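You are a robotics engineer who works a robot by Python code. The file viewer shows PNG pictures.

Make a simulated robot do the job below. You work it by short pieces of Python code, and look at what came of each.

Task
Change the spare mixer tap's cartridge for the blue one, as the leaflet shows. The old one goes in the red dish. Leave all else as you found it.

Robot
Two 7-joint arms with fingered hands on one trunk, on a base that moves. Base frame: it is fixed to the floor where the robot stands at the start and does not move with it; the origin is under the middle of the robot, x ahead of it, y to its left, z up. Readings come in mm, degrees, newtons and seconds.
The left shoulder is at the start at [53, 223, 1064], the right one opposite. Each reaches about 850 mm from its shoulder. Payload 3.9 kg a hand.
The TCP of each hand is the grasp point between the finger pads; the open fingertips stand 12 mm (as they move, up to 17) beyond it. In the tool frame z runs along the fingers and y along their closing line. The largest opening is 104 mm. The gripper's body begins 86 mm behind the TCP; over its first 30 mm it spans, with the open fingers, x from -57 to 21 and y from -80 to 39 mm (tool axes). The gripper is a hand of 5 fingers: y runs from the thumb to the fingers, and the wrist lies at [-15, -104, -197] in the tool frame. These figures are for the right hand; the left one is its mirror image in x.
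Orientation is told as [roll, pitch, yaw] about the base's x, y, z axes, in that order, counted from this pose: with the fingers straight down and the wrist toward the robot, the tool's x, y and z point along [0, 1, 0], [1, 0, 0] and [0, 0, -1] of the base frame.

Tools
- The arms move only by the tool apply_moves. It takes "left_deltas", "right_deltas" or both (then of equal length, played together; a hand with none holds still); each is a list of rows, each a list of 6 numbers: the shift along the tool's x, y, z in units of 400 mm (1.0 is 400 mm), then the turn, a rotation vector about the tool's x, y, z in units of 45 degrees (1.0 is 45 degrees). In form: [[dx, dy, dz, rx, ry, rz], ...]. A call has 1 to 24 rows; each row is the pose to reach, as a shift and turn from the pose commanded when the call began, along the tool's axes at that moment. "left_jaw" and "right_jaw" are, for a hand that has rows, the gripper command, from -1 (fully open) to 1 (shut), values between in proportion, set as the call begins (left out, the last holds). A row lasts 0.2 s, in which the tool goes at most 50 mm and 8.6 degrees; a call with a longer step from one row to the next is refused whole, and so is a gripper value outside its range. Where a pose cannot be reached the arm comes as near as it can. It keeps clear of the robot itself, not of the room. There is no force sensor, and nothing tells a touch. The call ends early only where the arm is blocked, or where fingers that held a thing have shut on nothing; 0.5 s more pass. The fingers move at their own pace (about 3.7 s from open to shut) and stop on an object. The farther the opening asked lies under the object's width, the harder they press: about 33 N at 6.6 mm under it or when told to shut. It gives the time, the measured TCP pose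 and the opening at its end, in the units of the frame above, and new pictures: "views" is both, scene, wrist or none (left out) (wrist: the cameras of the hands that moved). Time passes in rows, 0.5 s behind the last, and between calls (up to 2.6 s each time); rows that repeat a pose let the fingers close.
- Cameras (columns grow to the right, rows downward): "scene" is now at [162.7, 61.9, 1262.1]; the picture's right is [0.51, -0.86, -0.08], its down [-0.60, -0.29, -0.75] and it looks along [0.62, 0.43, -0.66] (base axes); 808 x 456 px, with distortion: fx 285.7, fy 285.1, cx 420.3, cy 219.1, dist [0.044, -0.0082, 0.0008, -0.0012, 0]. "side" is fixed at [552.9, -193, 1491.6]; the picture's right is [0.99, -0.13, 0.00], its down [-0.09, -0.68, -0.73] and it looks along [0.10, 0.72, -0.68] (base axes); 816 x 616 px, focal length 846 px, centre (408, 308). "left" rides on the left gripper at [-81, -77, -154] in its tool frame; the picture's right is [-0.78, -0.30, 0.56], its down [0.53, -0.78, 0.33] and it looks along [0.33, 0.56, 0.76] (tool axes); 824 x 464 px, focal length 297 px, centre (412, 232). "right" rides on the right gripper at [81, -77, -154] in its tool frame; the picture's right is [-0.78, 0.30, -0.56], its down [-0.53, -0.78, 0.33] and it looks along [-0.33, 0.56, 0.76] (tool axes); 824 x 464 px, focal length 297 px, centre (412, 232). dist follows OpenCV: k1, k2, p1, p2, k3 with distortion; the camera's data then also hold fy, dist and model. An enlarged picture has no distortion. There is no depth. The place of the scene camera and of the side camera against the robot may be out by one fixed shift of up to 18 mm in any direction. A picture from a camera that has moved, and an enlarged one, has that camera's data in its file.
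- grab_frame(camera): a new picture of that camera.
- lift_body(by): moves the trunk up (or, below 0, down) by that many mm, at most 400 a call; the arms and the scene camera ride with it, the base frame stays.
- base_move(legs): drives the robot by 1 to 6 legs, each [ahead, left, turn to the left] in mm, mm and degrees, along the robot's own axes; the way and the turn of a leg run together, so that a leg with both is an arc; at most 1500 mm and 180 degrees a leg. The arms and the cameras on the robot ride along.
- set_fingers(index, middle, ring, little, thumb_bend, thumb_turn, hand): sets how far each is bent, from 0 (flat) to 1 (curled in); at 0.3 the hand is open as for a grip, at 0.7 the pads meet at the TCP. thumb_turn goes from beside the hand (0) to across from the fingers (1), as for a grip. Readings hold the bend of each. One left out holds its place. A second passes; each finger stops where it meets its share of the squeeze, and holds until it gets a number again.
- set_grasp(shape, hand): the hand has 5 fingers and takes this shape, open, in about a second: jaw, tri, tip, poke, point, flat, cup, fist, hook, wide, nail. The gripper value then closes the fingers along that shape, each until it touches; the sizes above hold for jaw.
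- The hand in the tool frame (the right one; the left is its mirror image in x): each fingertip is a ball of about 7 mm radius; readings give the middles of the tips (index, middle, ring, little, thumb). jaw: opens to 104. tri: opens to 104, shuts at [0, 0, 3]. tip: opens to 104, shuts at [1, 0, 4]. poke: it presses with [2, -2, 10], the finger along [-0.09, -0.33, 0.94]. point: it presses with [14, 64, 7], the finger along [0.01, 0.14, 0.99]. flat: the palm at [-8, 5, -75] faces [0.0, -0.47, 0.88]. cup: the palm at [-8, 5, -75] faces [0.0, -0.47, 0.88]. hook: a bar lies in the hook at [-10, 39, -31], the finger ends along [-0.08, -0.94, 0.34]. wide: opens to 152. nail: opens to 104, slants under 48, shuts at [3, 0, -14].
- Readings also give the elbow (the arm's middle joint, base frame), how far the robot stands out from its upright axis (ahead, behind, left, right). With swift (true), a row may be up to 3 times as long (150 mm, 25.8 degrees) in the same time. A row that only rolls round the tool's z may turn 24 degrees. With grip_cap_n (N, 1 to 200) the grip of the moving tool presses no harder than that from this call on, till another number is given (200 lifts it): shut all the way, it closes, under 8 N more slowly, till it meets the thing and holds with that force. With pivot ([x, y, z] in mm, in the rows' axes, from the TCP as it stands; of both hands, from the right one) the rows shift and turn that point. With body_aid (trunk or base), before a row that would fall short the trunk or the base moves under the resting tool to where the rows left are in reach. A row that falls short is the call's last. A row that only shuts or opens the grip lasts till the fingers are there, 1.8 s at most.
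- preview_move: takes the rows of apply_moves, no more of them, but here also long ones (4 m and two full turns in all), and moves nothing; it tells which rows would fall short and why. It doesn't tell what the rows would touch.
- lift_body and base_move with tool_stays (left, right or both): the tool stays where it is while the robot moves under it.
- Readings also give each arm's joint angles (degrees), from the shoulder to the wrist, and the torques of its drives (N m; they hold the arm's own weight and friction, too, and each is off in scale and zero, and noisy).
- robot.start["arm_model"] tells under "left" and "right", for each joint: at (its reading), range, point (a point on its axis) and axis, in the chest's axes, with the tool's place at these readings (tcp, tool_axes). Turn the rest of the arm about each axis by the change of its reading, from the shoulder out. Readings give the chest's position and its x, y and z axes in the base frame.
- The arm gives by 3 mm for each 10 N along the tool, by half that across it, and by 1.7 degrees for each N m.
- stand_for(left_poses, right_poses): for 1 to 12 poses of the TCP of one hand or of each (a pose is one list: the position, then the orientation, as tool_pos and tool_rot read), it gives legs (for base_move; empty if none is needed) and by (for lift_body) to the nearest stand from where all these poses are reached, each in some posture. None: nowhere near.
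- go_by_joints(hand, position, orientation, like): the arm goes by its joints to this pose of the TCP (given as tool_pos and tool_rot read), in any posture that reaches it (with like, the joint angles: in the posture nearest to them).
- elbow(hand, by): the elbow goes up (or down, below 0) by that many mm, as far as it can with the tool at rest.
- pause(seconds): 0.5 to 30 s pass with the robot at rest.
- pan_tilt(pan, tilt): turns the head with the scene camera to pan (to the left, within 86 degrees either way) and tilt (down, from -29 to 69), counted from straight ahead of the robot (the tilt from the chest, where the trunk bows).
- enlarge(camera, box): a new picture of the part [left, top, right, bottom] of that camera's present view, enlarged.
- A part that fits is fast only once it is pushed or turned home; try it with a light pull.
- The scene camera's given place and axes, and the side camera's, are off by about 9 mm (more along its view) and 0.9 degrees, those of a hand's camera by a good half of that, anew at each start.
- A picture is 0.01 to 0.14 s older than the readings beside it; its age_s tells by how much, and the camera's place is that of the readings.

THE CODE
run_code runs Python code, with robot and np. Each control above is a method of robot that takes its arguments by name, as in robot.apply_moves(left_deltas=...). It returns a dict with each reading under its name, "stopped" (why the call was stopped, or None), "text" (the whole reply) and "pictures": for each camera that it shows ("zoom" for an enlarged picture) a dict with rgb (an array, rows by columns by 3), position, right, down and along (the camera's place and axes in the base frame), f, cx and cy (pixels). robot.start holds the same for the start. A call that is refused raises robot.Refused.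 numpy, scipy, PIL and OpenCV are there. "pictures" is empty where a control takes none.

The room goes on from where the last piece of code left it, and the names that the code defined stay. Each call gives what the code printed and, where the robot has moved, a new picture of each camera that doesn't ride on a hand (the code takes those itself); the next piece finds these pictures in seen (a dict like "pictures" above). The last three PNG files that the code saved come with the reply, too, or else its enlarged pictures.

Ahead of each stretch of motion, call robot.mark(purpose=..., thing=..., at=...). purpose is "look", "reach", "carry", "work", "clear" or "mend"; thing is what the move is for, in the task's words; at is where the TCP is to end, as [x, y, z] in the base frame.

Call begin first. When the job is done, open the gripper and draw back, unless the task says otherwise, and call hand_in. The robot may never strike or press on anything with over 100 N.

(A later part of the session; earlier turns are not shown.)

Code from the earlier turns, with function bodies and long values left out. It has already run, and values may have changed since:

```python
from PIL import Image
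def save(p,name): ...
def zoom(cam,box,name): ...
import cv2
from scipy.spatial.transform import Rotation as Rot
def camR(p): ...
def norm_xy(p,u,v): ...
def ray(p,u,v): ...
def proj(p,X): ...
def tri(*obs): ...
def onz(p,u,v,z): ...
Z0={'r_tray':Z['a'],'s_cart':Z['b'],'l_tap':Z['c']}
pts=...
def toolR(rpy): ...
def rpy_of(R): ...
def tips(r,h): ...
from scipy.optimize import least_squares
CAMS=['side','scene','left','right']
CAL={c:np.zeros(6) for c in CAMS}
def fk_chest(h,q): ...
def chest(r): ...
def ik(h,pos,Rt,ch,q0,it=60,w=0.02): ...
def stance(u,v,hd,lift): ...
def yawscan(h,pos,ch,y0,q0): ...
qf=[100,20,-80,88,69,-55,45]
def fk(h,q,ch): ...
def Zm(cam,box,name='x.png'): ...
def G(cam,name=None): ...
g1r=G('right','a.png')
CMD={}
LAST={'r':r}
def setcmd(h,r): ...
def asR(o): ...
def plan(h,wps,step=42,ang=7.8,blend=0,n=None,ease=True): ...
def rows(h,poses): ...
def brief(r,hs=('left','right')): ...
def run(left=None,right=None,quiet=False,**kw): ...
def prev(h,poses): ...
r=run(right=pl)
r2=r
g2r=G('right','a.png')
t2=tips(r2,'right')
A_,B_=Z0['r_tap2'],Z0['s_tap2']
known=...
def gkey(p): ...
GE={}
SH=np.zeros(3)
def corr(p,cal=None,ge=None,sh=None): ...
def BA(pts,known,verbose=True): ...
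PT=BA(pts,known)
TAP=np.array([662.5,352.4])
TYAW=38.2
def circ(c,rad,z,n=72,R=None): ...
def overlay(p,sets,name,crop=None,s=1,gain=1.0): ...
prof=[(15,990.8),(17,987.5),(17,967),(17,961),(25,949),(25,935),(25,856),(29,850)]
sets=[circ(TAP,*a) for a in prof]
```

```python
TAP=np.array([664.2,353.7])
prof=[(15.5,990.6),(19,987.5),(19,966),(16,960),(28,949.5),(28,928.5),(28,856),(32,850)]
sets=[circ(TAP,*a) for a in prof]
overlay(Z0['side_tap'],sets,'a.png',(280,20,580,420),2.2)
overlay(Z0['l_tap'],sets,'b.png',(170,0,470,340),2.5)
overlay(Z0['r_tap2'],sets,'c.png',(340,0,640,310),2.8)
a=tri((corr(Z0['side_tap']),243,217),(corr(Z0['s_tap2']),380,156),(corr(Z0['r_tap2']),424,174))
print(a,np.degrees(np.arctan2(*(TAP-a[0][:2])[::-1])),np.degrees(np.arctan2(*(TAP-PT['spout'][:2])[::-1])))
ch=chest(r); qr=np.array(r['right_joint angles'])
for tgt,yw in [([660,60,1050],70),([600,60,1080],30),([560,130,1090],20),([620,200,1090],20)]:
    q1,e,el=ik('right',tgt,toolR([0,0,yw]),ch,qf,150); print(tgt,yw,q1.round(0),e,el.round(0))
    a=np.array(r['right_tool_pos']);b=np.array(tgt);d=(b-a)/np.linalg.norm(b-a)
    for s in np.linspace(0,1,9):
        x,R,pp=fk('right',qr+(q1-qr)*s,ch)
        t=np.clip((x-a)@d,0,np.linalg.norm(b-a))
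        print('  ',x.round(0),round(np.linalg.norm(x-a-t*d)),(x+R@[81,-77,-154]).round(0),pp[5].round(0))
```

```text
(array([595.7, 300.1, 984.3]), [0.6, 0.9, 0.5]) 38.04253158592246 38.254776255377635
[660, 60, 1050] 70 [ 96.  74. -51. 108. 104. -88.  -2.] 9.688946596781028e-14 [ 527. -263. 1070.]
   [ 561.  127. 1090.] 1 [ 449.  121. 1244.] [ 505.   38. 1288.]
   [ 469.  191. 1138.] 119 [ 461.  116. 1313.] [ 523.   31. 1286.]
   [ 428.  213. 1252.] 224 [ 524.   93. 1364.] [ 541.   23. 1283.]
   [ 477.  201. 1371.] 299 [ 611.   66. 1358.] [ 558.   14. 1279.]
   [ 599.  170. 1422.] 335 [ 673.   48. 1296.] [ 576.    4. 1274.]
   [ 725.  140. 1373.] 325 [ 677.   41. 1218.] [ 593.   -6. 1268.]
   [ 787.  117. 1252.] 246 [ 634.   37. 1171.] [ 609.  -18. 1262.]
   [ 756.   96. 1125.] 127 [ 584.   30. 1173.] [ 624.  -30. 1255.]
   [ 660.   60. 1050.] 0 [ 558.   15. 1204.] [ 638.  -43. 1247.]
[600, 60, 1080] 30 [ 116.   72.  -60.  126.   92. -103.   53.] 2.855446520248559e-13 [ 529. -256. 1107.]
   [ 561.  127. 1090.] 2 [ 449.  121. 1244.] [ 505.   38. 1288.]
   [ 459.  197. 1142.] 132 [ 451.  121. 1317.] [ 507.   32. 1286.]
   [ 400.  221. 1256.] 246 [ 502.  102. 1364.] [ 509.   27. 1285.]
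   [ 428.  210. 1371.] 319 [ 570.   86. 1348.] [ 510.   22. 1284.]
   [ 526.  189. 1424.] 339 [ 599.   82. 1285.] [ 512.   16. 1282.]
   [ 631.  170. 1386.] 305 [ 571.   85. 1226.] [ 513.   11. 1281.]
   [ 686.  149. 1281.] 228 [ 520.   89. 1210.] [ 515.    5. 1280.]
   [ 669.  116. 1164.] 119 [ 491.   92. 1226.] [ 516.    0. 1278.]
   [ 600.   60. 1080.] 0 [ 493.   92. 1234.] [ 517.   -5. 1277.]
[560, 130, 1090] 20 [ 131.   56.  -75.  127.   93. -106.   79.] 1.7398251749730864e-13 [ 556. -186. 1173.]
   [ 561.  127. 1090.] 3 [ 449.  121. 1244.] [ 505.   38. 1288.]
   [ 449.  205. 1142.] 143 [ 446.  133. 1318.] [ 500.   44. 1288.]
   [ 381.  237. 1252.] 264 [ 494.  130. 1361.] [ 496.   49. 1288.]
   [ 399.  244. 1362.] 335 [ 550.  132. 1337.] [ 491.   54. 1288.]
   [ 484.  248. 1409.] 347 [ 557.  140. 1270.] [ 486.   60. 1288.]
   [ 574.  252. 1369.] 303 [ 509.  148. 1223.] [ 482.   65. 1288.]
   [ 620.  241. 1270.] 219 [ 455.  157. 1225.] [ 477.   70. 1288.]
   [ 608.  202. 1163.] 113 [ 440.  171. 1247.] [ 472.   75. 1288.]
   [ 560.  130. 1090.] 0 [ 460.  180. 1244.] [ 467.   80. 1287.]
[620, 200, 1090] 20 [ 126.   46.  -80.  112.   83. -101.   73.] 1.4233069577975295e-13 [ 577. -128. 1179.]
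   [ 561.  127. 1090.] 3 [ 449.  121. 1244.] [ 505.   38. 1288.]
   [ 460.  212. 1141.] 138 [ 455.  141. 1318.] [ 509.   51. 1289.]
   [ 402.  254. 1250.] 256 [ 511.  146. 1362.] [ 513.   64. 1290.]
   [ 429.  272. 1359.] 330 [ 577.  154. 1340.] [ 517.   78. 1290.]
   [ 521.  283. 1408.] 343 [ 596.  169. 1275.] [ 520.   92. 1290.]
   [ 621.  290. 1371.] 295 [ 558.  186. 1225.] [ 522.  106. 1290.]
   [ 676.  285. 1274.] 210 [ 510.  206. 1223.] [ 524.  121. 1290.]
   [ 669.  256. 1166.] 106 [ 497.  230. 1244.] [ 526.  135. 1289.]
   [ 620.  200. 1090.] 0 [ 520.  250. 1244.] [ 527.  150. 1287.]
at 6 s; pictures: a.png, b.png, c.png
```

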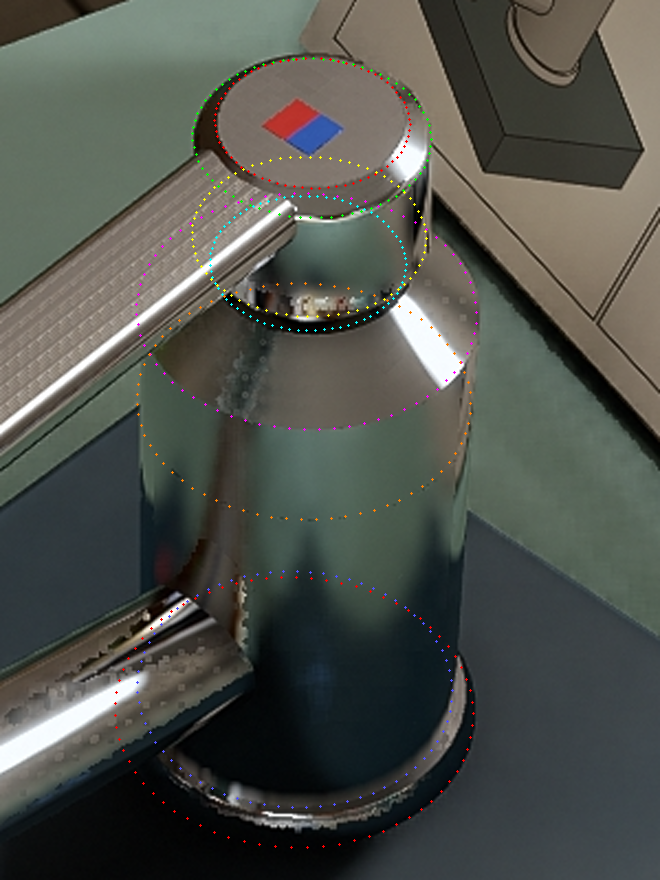

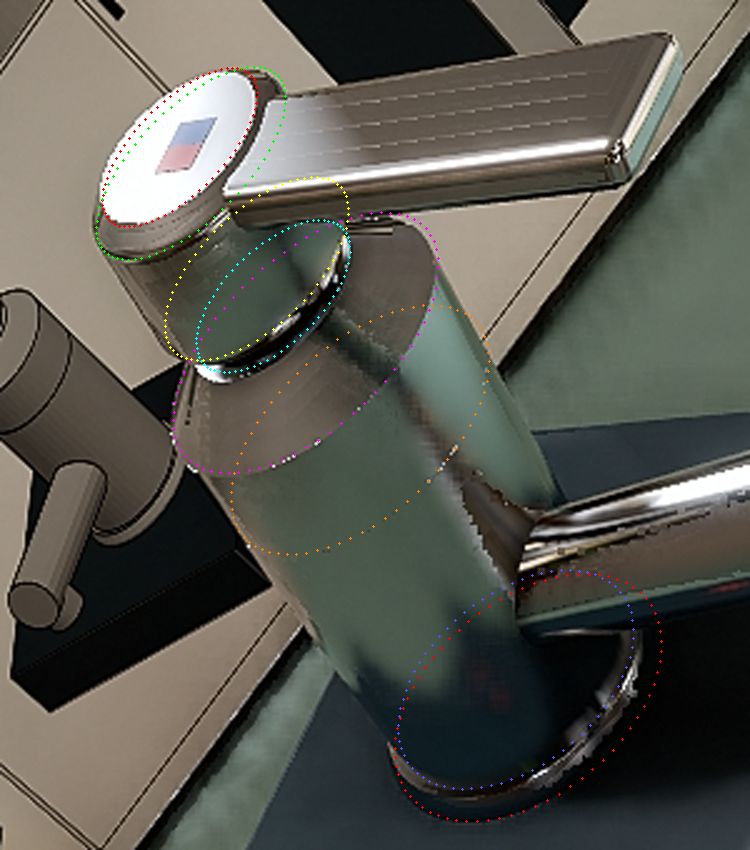

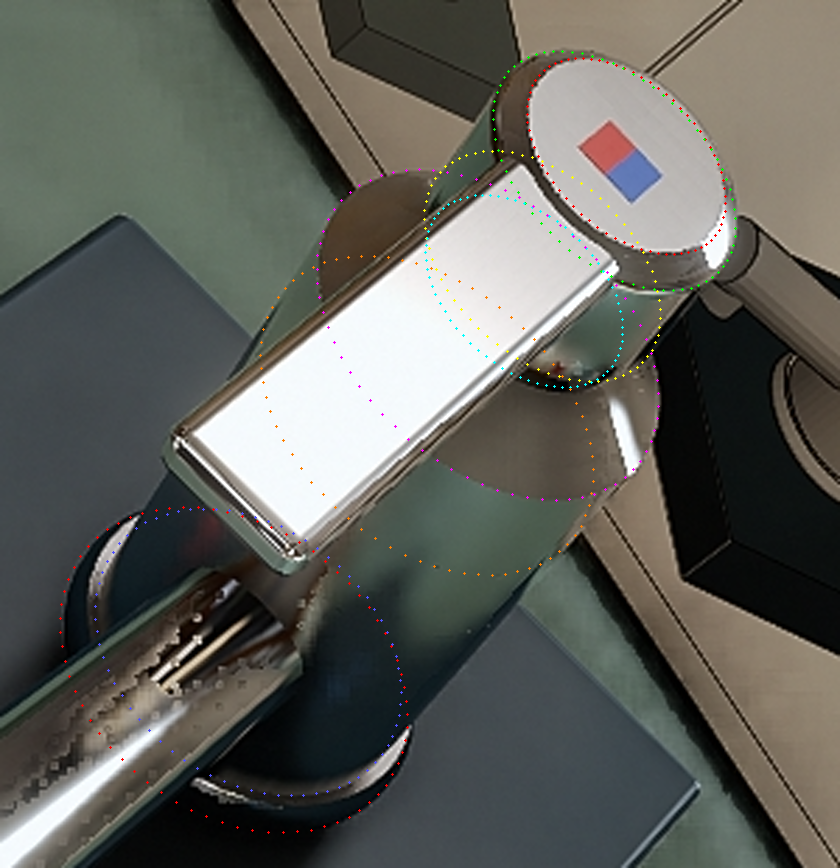

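```python
q1,e,el=ik('right',[700,60,1010],toolR([0,0,60]),ch,qf,150); print(q1.round(0),el.round(0))
robot.mark(purpose='reach',thing='dome',at=[700,60,1010])
try:
    r=robot.go_by_joints(hand='right',position=[700,60,1010],orientation=[0,0,60],like=[float(v) for v in q1])
    CMD['right']=(np.array([700,60,1010.]),toolR([0,0,60])); LAST['r']=r; brief(r)
except robot.Refused as e: print('refused',e)
```

```text
[ 90.  75. -52. 107.  95. -82.   3.] [ 525. -265. 1059.]
t 10.9 stopped None
  left [227.0, 698.3, 1016.2] [-0.1, -0.1, 30.2] cmd [ 226.8  700.6 1016.2] [ 0.   0.  30.1] w 103.6 
    q [60.0, 107.6, -29.7, 118.1, 98.9, -69.3, 19.9] tq [3.45, 8.17, 7.08, -2.02, -0.24, 0.61, 0.02] el [-151.2, 587.1, 1132.6] 
    bend [0.3, 0.3, 0.3, 0.3, 0.3, 0.97] tips [[-5.6, 58.4, 2.7], [11.3, 59.3, 3.6], [27.7, 60.2, 0.0], [42.9, 57.3, -19.6], [0.6, -58.4, 2.4]]
  right [700.4, 60.2, 1008.9] [0.0, 0.0, 60.0] cmd [ 700.   60. 1010.] [ 0.  0. 60.] w 103.7 
    q [88.1, 74.8, -49.9, 107.0, 94.8, -82.4, 2.7] tq [9.49, 1.92, 5.67, -1.38, 0.01, 0.58, -0.08] el [524.3, -262.2, 1057.4] 
    bend [0.3, 0.3, 0.3, 0.3, 0.3, 0.97] tips [[6.0, 56.9, 3.4], [-11.7, 59.8, 4.2], [-28.6, 58.7, 0.2], [-43.6, 57.3, -18.9], [-0.2, -58.9, 2.1]]
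at 11 s; pictures: scene, side
```

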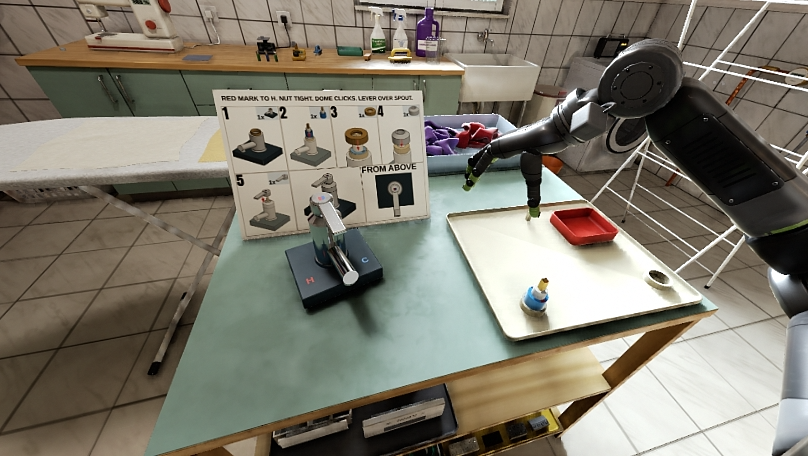

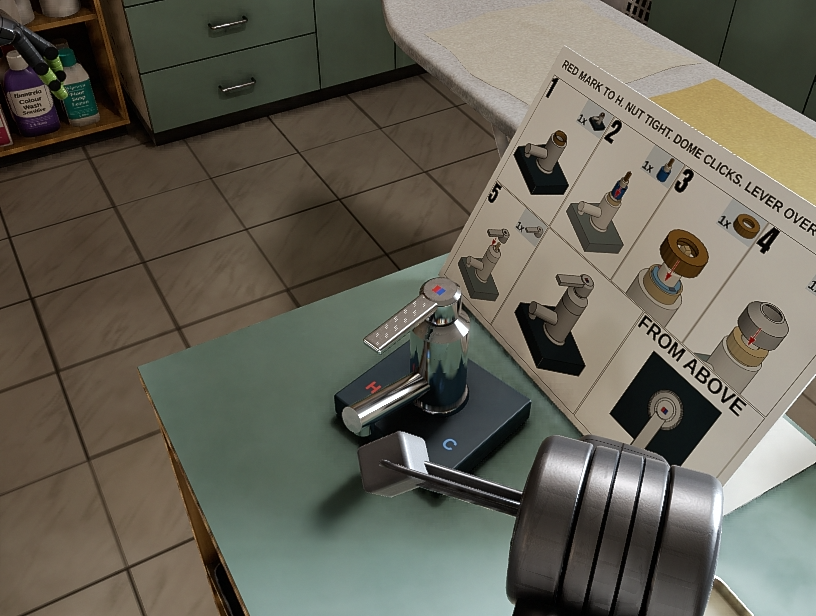

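```python
g3r=G('right')
LY=TYAW-90
robot.mark(purpose='reach',thing='lever',at=[662,352,985])
r=robot.set_grasp(shape='tri',hand='left'); brief(r,['left'])
def at_axis(h,c,z,yaw,off): 
    R=asR(yaw); return np.array([c[0],c[1],z])-R@np.array([off[0],off[1],0])
pl=plan('left',[([560,450,1050],-35),(at_axis('left',TAP,1025,LY,(2,0)),LY)],blend=1.5)
t=prev('left',pl)
if t.startswith('every'): r=run(left=pl,left_jaw=-0.15)
Zm('side',[340,170,540,370],'a.png');Zm('scene',[240,130,400,260],'b.png');G('left','c.png');
```

```text
t 11.8 stopped None
  left [226.9, 698.2, 1016.2] [-0.1, -0.1, 30.2] cmd [ 226.8  700.6 1016.2] [ 0.   0.  30.1] w 101.7 
    q [60.0, 107.6, -29.7, 118.1, 98.9, -69.3, 19.9] tq [3.01, 8.32, 6.99, -2.29, -0.21, 0.64, 0.0] el [-151.2, 587.1, 1132.6] 
    bend [0.31, 0.3, 0.93, 0.93, 0.3, 0.97] tips [[-8.9, 58.3, 2.8], [9.7, 59.9, 3.4], [24.5, -7.2, -51.9], [37.5, -9.5, -55.7], [0.6, -58.4, 2.4]]
15 every row is in reach
left fingertips at the last pose, as now bent (base frame): [[693.0, 301.0, 1024.0], [708.0, 311.0, 1023.0], [679.0, 373.0, 1080.0], [687.0, 382.0, 1083.0], [627.0, 398.0, 1025.0]]
t 16.1 stopped None
  left [664.6, 351.1, 1026.6] [0.2, 0.0, -51.8] cmd [ 662.6  352.5 1025. ] [  0.    0.  -51.8] w 60.0 
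    q [97.4, -1.0, -46.4, 52.5, 80.7, -91.3, -31.5] tq [17.62, 0.54, 5.01, 2.51, 0.46, 0.5, 0.02] el [349.1, 488.7, 1072.4] 
    bend [0.47, 0.47, 0.95, 0.96, 0.47, 1.0] tips [[-9.4, 37.4, 4.4], [8.4, 36.9, 4.1], [25.3, -7.4, -55.6], [35.9, -8.1, -62.1], [-0.5, -37.9, 2.6]]
at 16 s; pictures: scene, side, a.png, b.png, c.png
```

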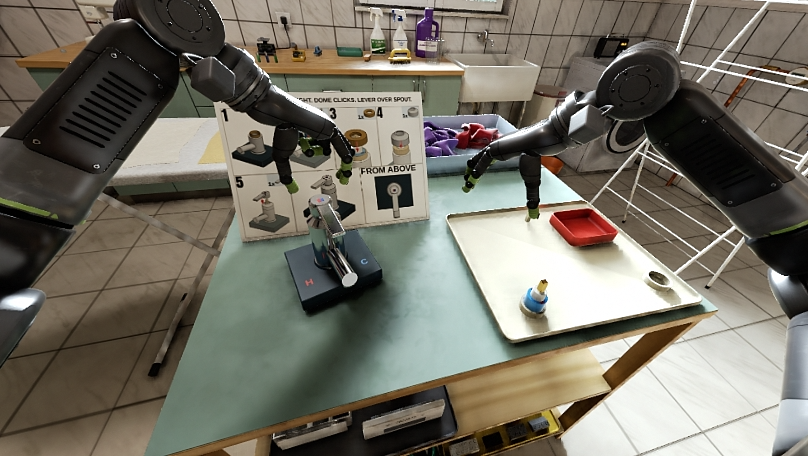

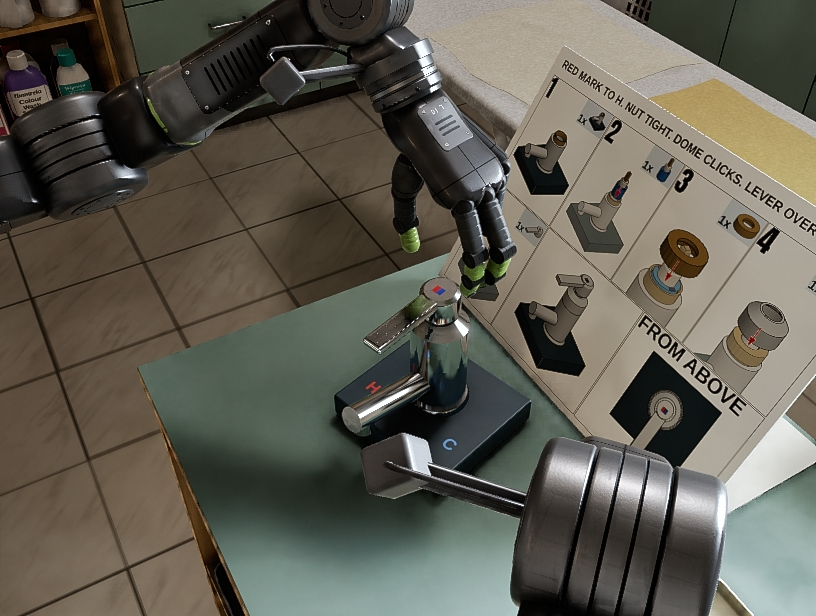

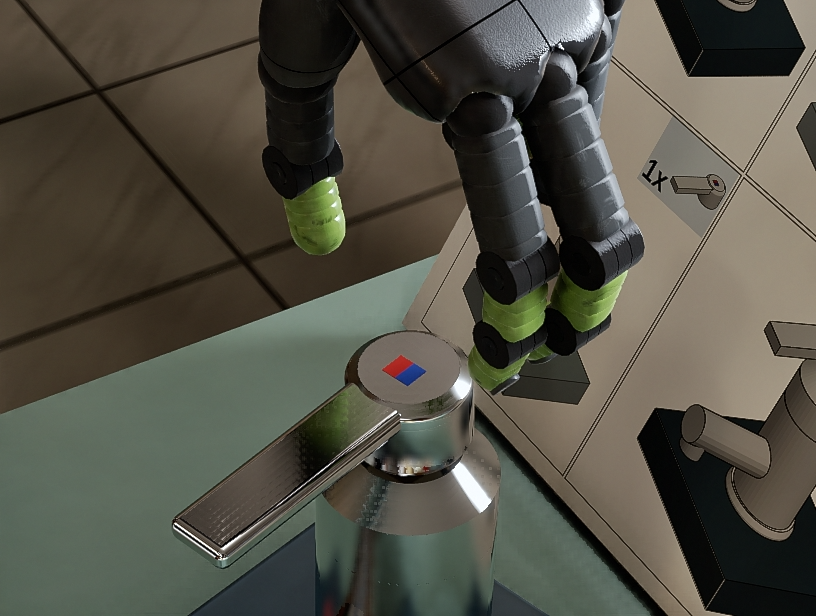

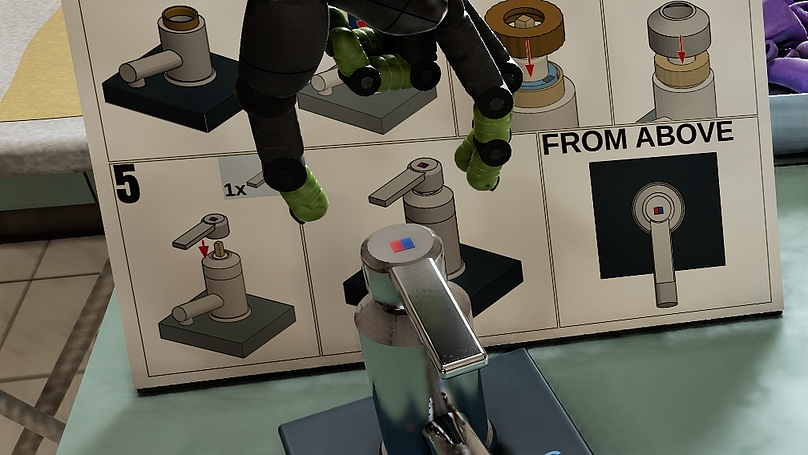

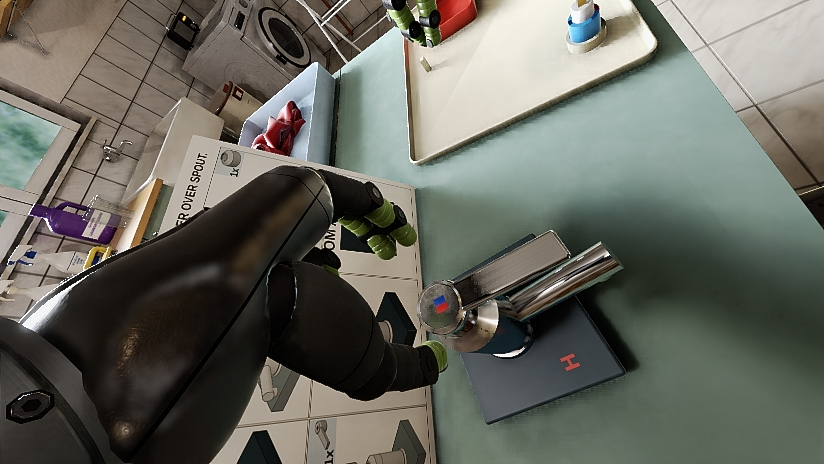

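```python
r4=r
a=Zm('side',[340,170,540,370]);b=Zm('scene',[240,130,400,260]);c=Zm('left',[370,210,650,430])
t4=tips(r,'left'); print(t4.round(1))
sets=[circ(TAP,*x) for x in prof[:2]]+[t4[[0,1,4]],np.array([PT[k] for k in('H','logo','FL','BL','leafR','leafBL')])]
overlay(a,sets,'a.png',(240,160,640,460),2);overlay(b,sets,'b.png',(260,100,540,300),3);overlay(c,sets,'c.png')
print(tri((corr(a),319,229),(corr(b),309,204)),tri((corr(a),492,366),(corr(b),484,174)))
print(tri((corr(a),404,370.5),(corr(b),401.5,245)))
```

```text
[[ 680.4  315.9 1022.2]
 [ 694.   327.3 1022.5]
 [ 679.8  372.4 1082.3]
 [ 687.6  379.5 1088.8]
 [ 640.8  380.6 1024. ]]
(array([ 641.4,  379.7, 1024.2]), [0.2, 0.2]) (array([ 679.8,  313.6, 1025.2]), [0.4, 0.4])
(array([662.4, 351.6, 991.6]), [0.2, 0.2])
at 16 s; pictures: a.png, b.png, c.png
```

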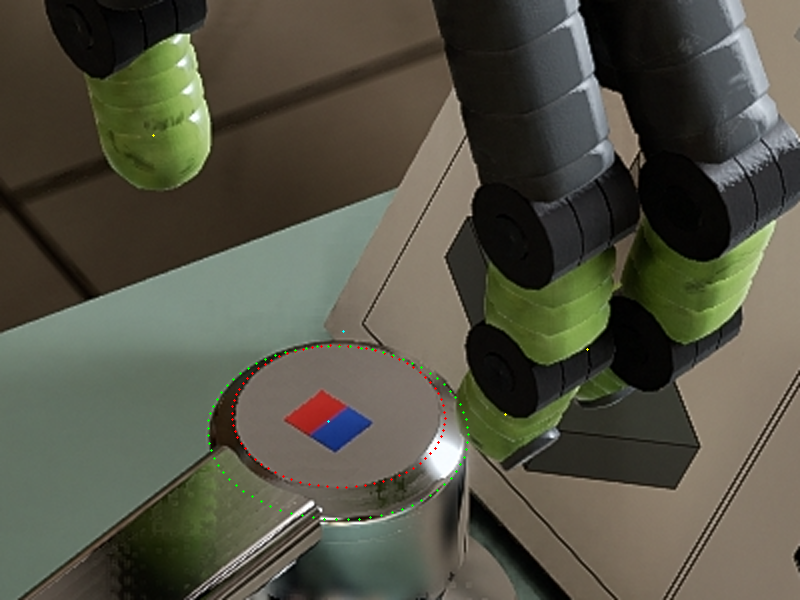

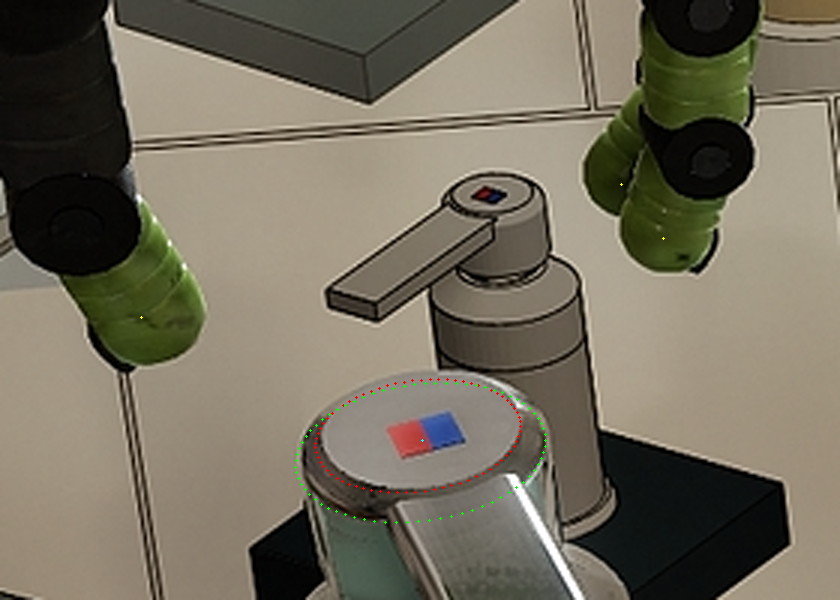

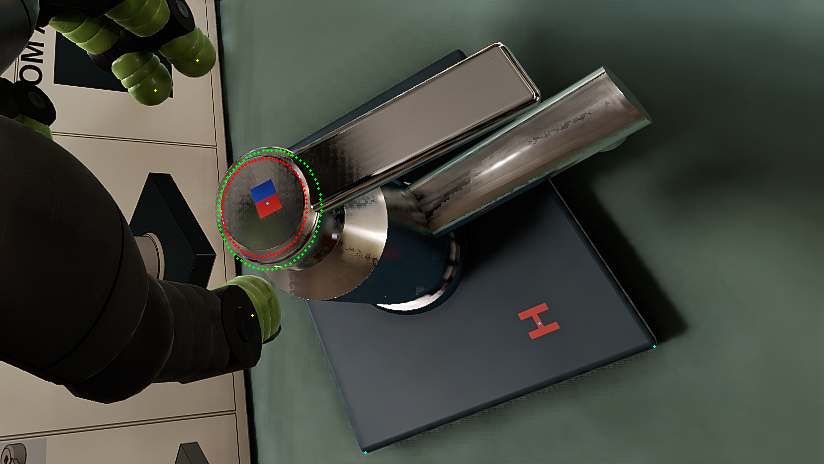

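```python
def hold(h,n=1): return [CMD[h]]*n
robot.mark(purpose='reach',thing='lever',at=[664,354,979])
r=run(left=plan('left',[([663.2,355.0,978],LY)],step=20))
r=run(left=hold('left',1),left_jaw=1)
r5=r
a5=Zm('side',[340,210,540,410],'a.png');b5=Zm('scene',[240,150,400,280],'b.png');c5=Zm('left',[320,190,600,410],'c.png')
```

```text
t 17.3 stopped None
  left [665.0, 354.5, 978.9] [0.2, -0.1, -51.8] cmd [663.2 355.  978. ] [  0.    0.  -51.8] w 60.0 
    q [92.3, 1.2, -48.9, 57.0, 80.2, -87.8, -31.7] tq [16.75, -0.74, 5.33, 2.65, 0.33, 0.64, -0.03] el [339.2, 497.9, 1045.1] 
    bend [0.47, 0.47, 0.95, 0.96, 0.47, 1.0] tips [[-9.4, 37.4, 4.4], [8.4, 36.9, 4.1], [25.3, -7.4, -55.6], [35.9, -8.1, -62.1], [-0.5, -37.9, 2.6]]
t 19.3 stopped None
  left [665.6, 353.7, 979.9] [0.1, 0.0, -51.8] cmd [663.2 355.  978. ] [  0.    0.  -51.8] w 24.6 
    q [92.2, 1.2, -48.9, 56.9, 80.2, -87.8, -31.7] tq [17.86, -0.57, 5.63, 2.28, 0.23, 0.95, -0.08] el [339.2, 497.9, 1045.1] 
    bend [0.6, 0.6, 0.98, 0.99, 0.56, 1.0] tips [[-8.6, 19.1, 3.5], [11.3, 20.0, 4.4], [25.3, -7.2, -59.7], [36.3, -6.9, -65.8], [0.0, -24.8, 2.9]]
at 19 s; pictures: scene, side, a.png, b.png, c.png
```

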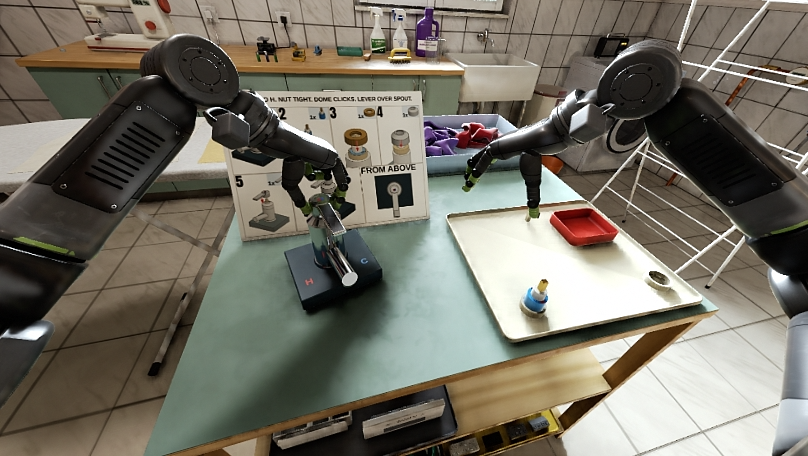

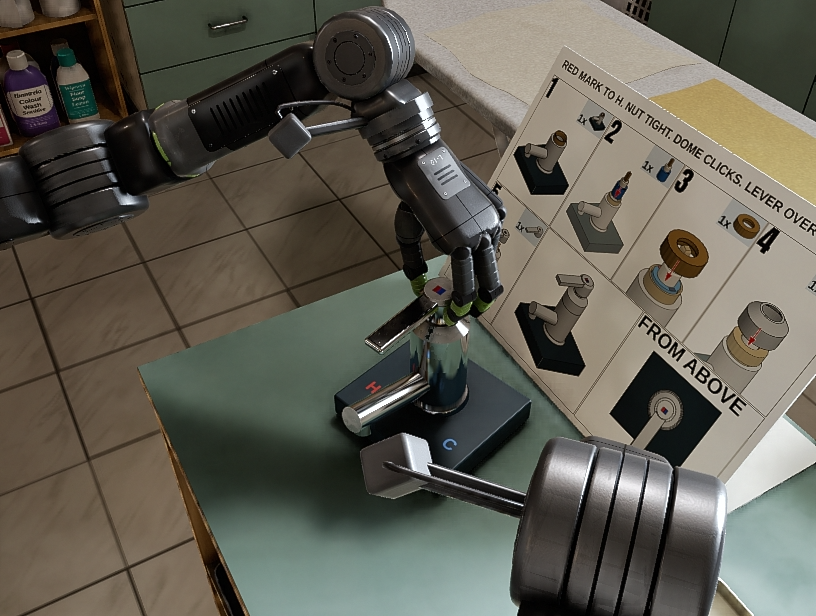

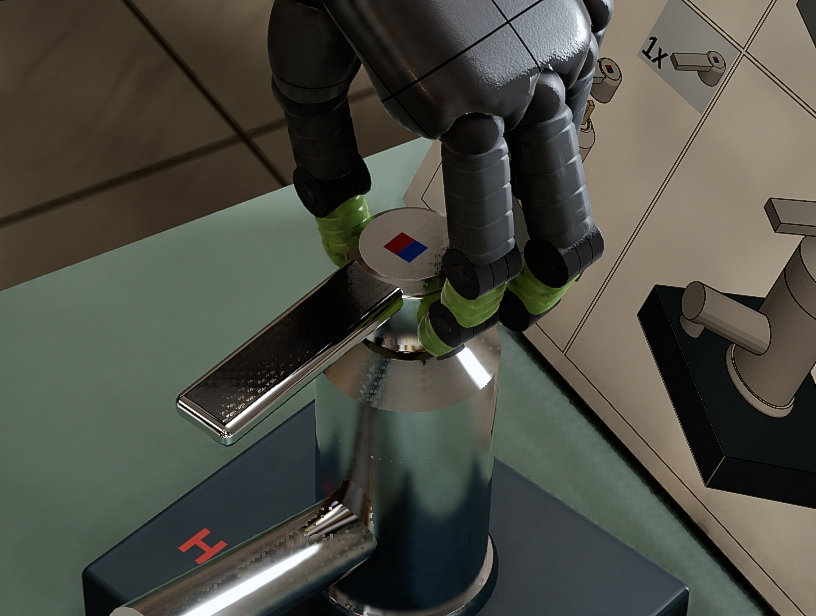

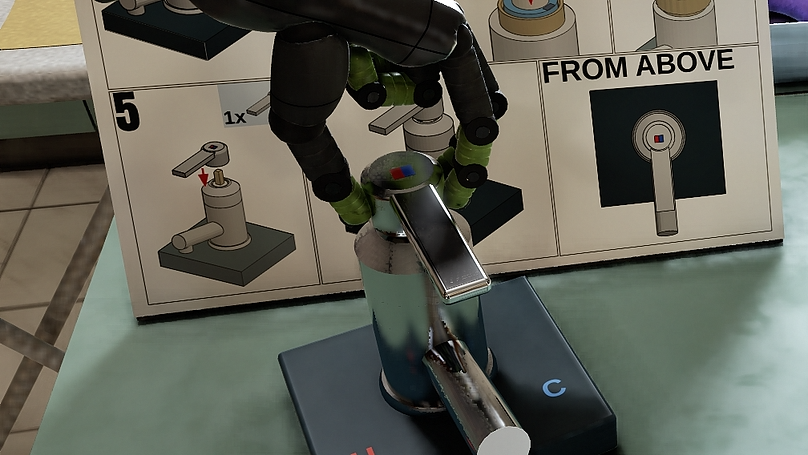

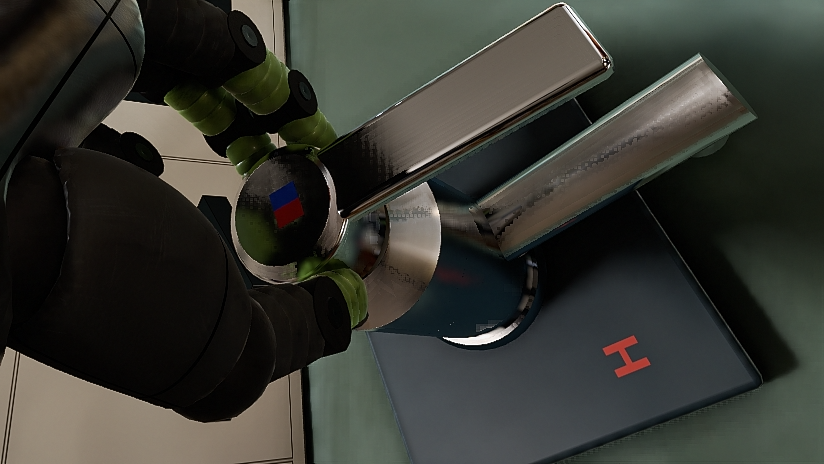

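```python
LEV_CMD=(CMD['left'][0].copy(),CMD['left'][1].copy())
def rel(h,d,step=42,yaw=0,**kw):
    return plan(h,[(CMD[h][0]+np.array(d,float),Rot.from_euler('z',yaw,degrees=True).as_matrix()@CMD[h][1])],step=step,**kw)
robot.mark(purpose='work',thing='lever',at=[664,354,1020])
r=run(left=rel('left',[0,0,14],step=3))
a=Zm('side',[340,210,540,410],'a.png');b=Zm('scene',[240,150,400,280],'b.png');c=Zm('left',[320,190,600,410],'c.png')
```

```text
t 21.0 stopped None
  left [663.9, 353.7, 994.2] [0.2, -0.1, -51.8] cmd [663.2 355.  992. ] [  0.    0.  -51.8] w 25.5 
    q [94.0, 0.6, -48.3, 55.5, 80.6, -88.8, -31.8] tq [17.55, 0.04, 5.51, 2.37, 0.23, 0.71, 0.01] el [344.2, 496.0, 1050.3] 
    bend [0.6, 0.6, 1.0, 1.0, 0.56, 1.0] tips [[-9.3, 19.3, 3.9], [9.0, 20.5, 3.5], [25.3, -4.0, -66.3], [37.2, -6.4, -71.3], [0.0, -24.8, 2.9]]
at 21 s; pictures: scene, side, a.png, b.png, c.png
```

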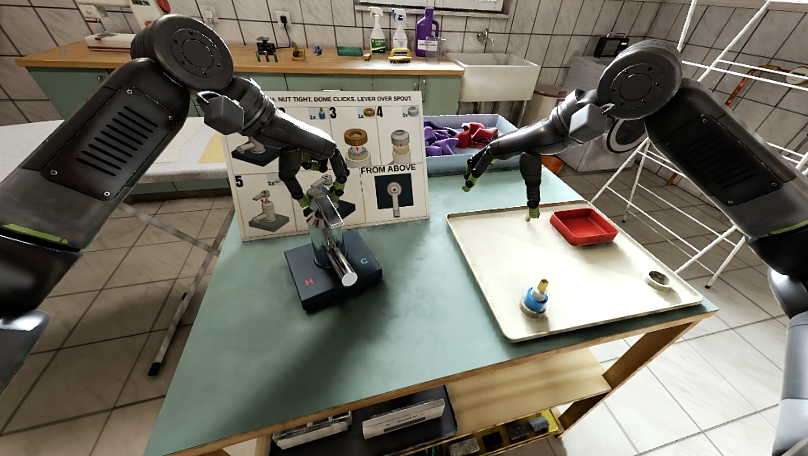

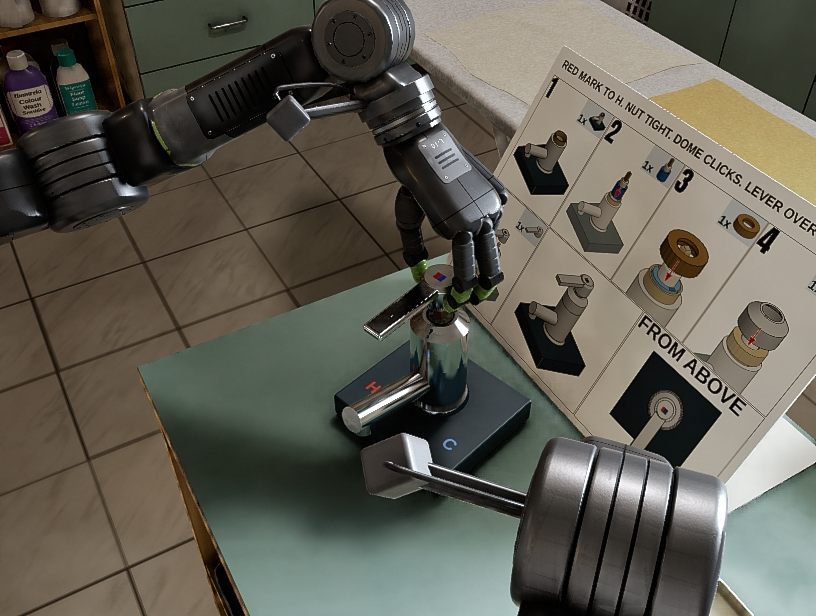

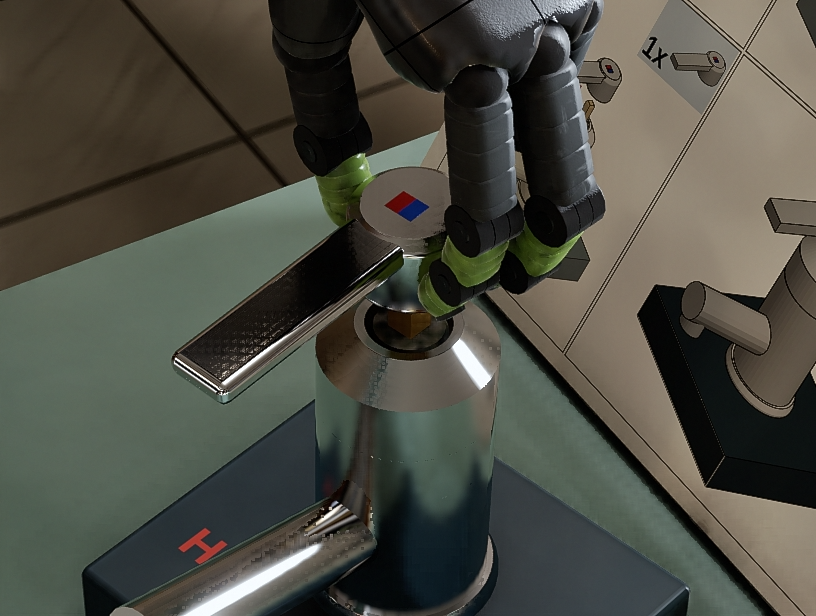

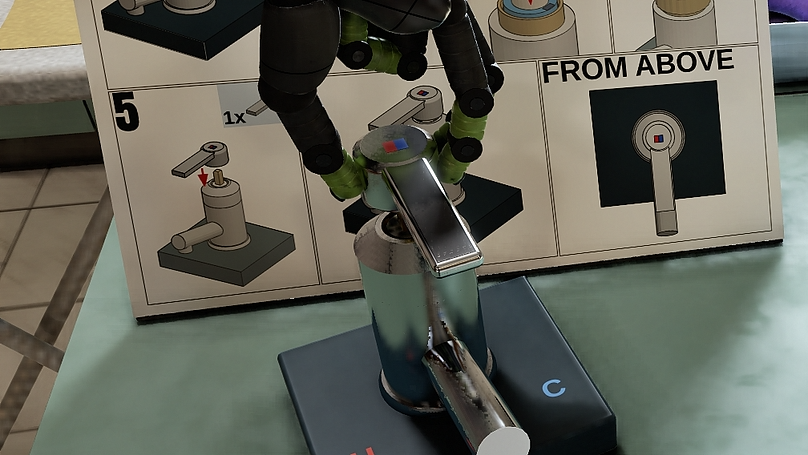

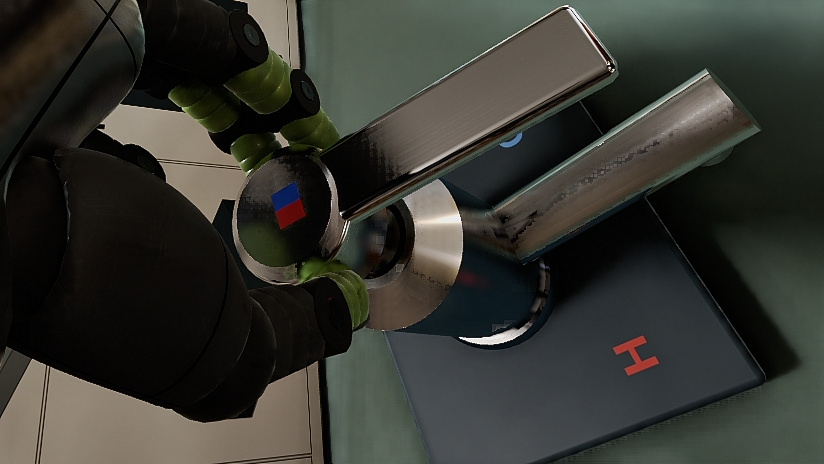

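```python
c_lev1=c
def segdist(a,b,c,d):
    s=np.linspace(0,1,30)[:,None]; P_=c+(d-c)*s; u=(b-a)/np.linalg.norm(b-a); t=np.clip((P_-a)@u,0,np.linalg.norm(b-a))
    return np.linalg.norm(P_-a-t[:,None]*u,axis=1).min()
def vis(h,q,ch,X,cam):
    x,R,pp=fk(h,q,ch); m=np.array([1,1,1]) if h=='right' else np.array([-1,1,1]); T=lambda v:x+R@(m*np.array(v))
    caps=[(pp[1],pp[3],60),(pp[3],pp[3],68),(pp[4],pp[5],48),(pp[5],pp[5],55),(pp[5],T([-17,0,-85]),40),(T([81,-77,-154]),T([81,-77,-154]),25)]
    return [int(segdist(np.array(cam),np.array(X,float),a,b)-rr) for a,b,rr in caps]
ch=chest(r); scp=corr(b)['position']; sdp=corr(a)['position']; print(scp)
o=yawscan('right',[*TAP,943],ch,60,r['right_joint angles'])
for y in sorted(o): print(y,o[y][0].round(0),o[y][1].round(0),vis('right',o[y][0],ch,[*TAP,935],sdp),vis('right',o[y][0],ch,[*TAP,935],scp))
plL=plan('left',[(CMD['left'][0]+[0,0,32],LY,10),([560,420,1010],LY),([445,465,910],LY)],blend=1)
prev('left',plL);
```

```text
[ 294.00162413  161.09472786 1275.13393027]
-40 [ 113.    5.  -98.   67.   76. -113.  126.] [ 564.  106. 1139.] [5, -2, 16, 143, 16, 168] [113, 107, 46, 99, 22, 159]
-30 [ 112.    8.  -96.   74.   72. -110.  119.] [ 574.   90. 1134.] [6, -1, 4, 135, 15, 167] [130, 126, 43, 85, 23, 154]
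-20 [ 110.   11.  -93.   79.   68. -107.  112.] [ 582.   73. 1128.] [12, 4, -6, 126, 14, 165] [146, 144, 40, 71, 25, 146]
-10 [ 109.   15.  -91.   84.   64. -104.  104.] [ 590.   56. 1120.] [25, 17, -13, 115, 14, 163] [162, 162, 37, 58, 26, 137]
0 [ 107.   18.  -88.   88.   61. -101.   96.] [ 597.   39. 1110.] [41, 33, -14, 102, 14, 159] [176, 180, 36, 47, 28, 125]
10 [105.  21. -85.  92.  59. -97.  86.] [ 603.   23. 1098.] [60, 52, -14, 88, 15, 155] [189, 197, 36, 39, 30, 112]
20 [103.  24. -82.  94.  58. -92.  77.] [ 607.    8. 1087.] [78, 70, -15, 74, 16, 148] [200, 213, 40, 37, 32, 98]
30 [100.  26. -79.  95.  58. -88.  66.] [ 609.   -6. 1076.] [96, 88, -18, 58, 18, 141] [209, 227, 46, 40, 34, 82]
40 [ 98.  28. -76.  96.  60. -83.  55.] [ 611.  -18. 1066.] [111, 103, -24, 44, 19, 131] [216, 239, 55, 48, 36, 66]
50 [ 96.  30. -73.  95.  64. -79.  43.] [ 612.  -28. 1057.] [124, 116, -32, 30, 22, 119] [221, 249, 67, 60, 37, 50]
60 [ 95.  31. -71.  93.  69. -75.  31.] [ 612.  -33. 1050.] [133, 125, -43, 21, 24, 106] [224, 255, 80, 73, 39, 38]
70 [ 94.  31. -69.  91.  75. -73.  18.] [ 612.  -36. 1045.] [138, 130, -39, 16, 26, 91] [225, 258, 94, 87, 40, 30]
80 [ 93.  31. -67.  87.  81. -73.   4.] [ 611.  -33. 1039.] [140, 132, -26, 19, 28, 75] [225, 256, 108, 101, 41, 31]
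90 [ 91.  30. -64.  83.  86. -75. -10.] [ 610.  -26. 1034.] [139, 131, -13, 27, 30, 58] [224, 250, 120, 114, 41, 40]
100 [ 91.  28. -62.  78.  92. -78. -23.] [ 609.  -16. 1031.] [134, 126, -2, 40, 32, 41] [221, 240, 130, 126, 42, 54]
110 [ 91.  25. -61.  72.  96. -82. -35.] [ 6.070e+02 -1.000e+00  1.031e+03] [124, 116, 5, 54, 33, 25] [216, 227, 137, 136, 42, 69]
120 [ 91.  22. -60.  65. 100. -87. -47.] [ 605.   16. 1034.] [110, 102, 9, 70, 34, 13] [206, 210, 140, 145, 42, 86]
130 [ 93.  19. -59.  58. 102. -93. -59.] [ 601.   35. 1040.] [93, 85, 9, 85, 36, 12] [193, 190, 140, 152, 42, 101]
140 [ 94.  15. -60.  50. 104. -99. -70.] [ 595.   57. 1048.] [74, 66, 4, 99, 36, 22] [173, 166, 135, 158, 42, 115]
150 [  96.   10.  -60.   41.  104. -106.  -82.] [ 586.   81. 1059.] [53, 45, -7, 112, 37, 37] [147, 139, 126, 162, 41, 128]
160 [  99.    4.  -60.   30.  101. -112.  -95.] [ 572.  110. 1073.] [34, 26, -27, 123, 37, 55] [113, 105, 110, 165, 40, 139]
11 every row is in reach
left fingertips at the last pose, as now bent (base frame): [[451.0, 443.0, 908.0], [466.0, 453.0, 908.0], [463.0, 482.0, 978.0], [472.0, 491.0, 983.0], [431.0, 483.0, 909.0]]
at 21 s; pictures: scene, side
```

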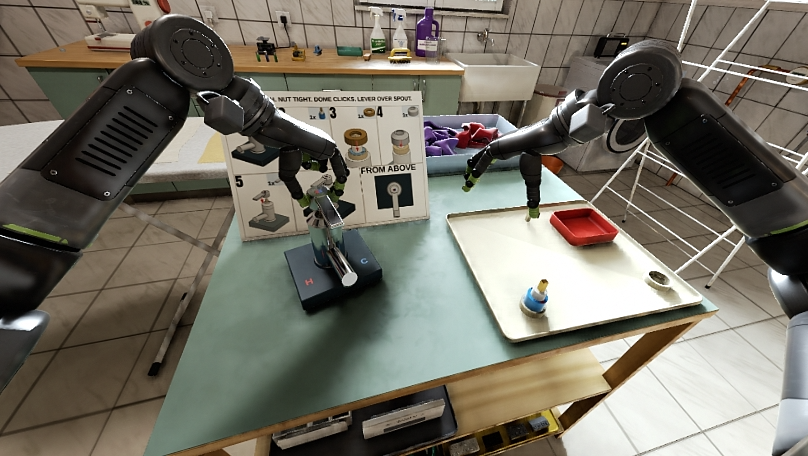

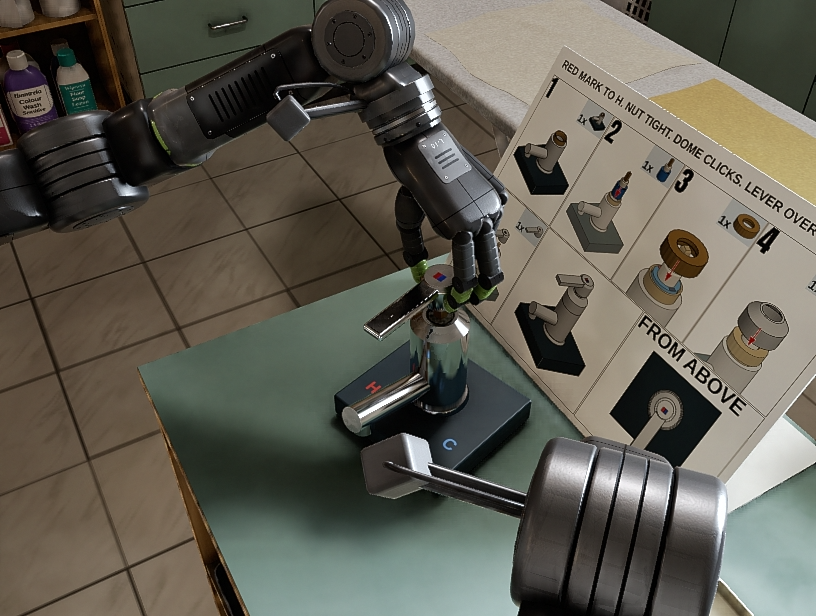

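```python
robot.mark(purpose='carry',thing='lever',at=[445,465,910])
r=run(left=plL)
a6=Zm('side',[372,260,508,362],'a.png');b6=Zm('scene',[260,185,395,261],'b.png');c_lev2=Zm('left',[320,190,600,410],'c.png')
```

```text
t 23.7 stopped None
  left [446.9, 463.9, 911.3] [0.2, -0.1, -51.8] cmd [445. 465. 910.] [  0.    0.  -51.8] w 23.5 
    q [69.1, 42.2, -40.8, 108.8, 92.7, -88.8, -24.2] tq [13.61, 2.49, 6.51, 1.13, 0.49, 0.6, 0.03] el [145.3, 639.2, 952.3] 
    bend [0.61, 0.6, 1.0, 1.0, 0.56, 1.0] tips [[-9.5, 19.0, 4.3], [7.7, 19.2, 3.6], [25.3, -4.0, -66.3], [37.2, -6.4, -71.3], [0.2, -24.1, 2.9]]
at 24 s; pictures: scene, side, a.png, b.png, c.png
```

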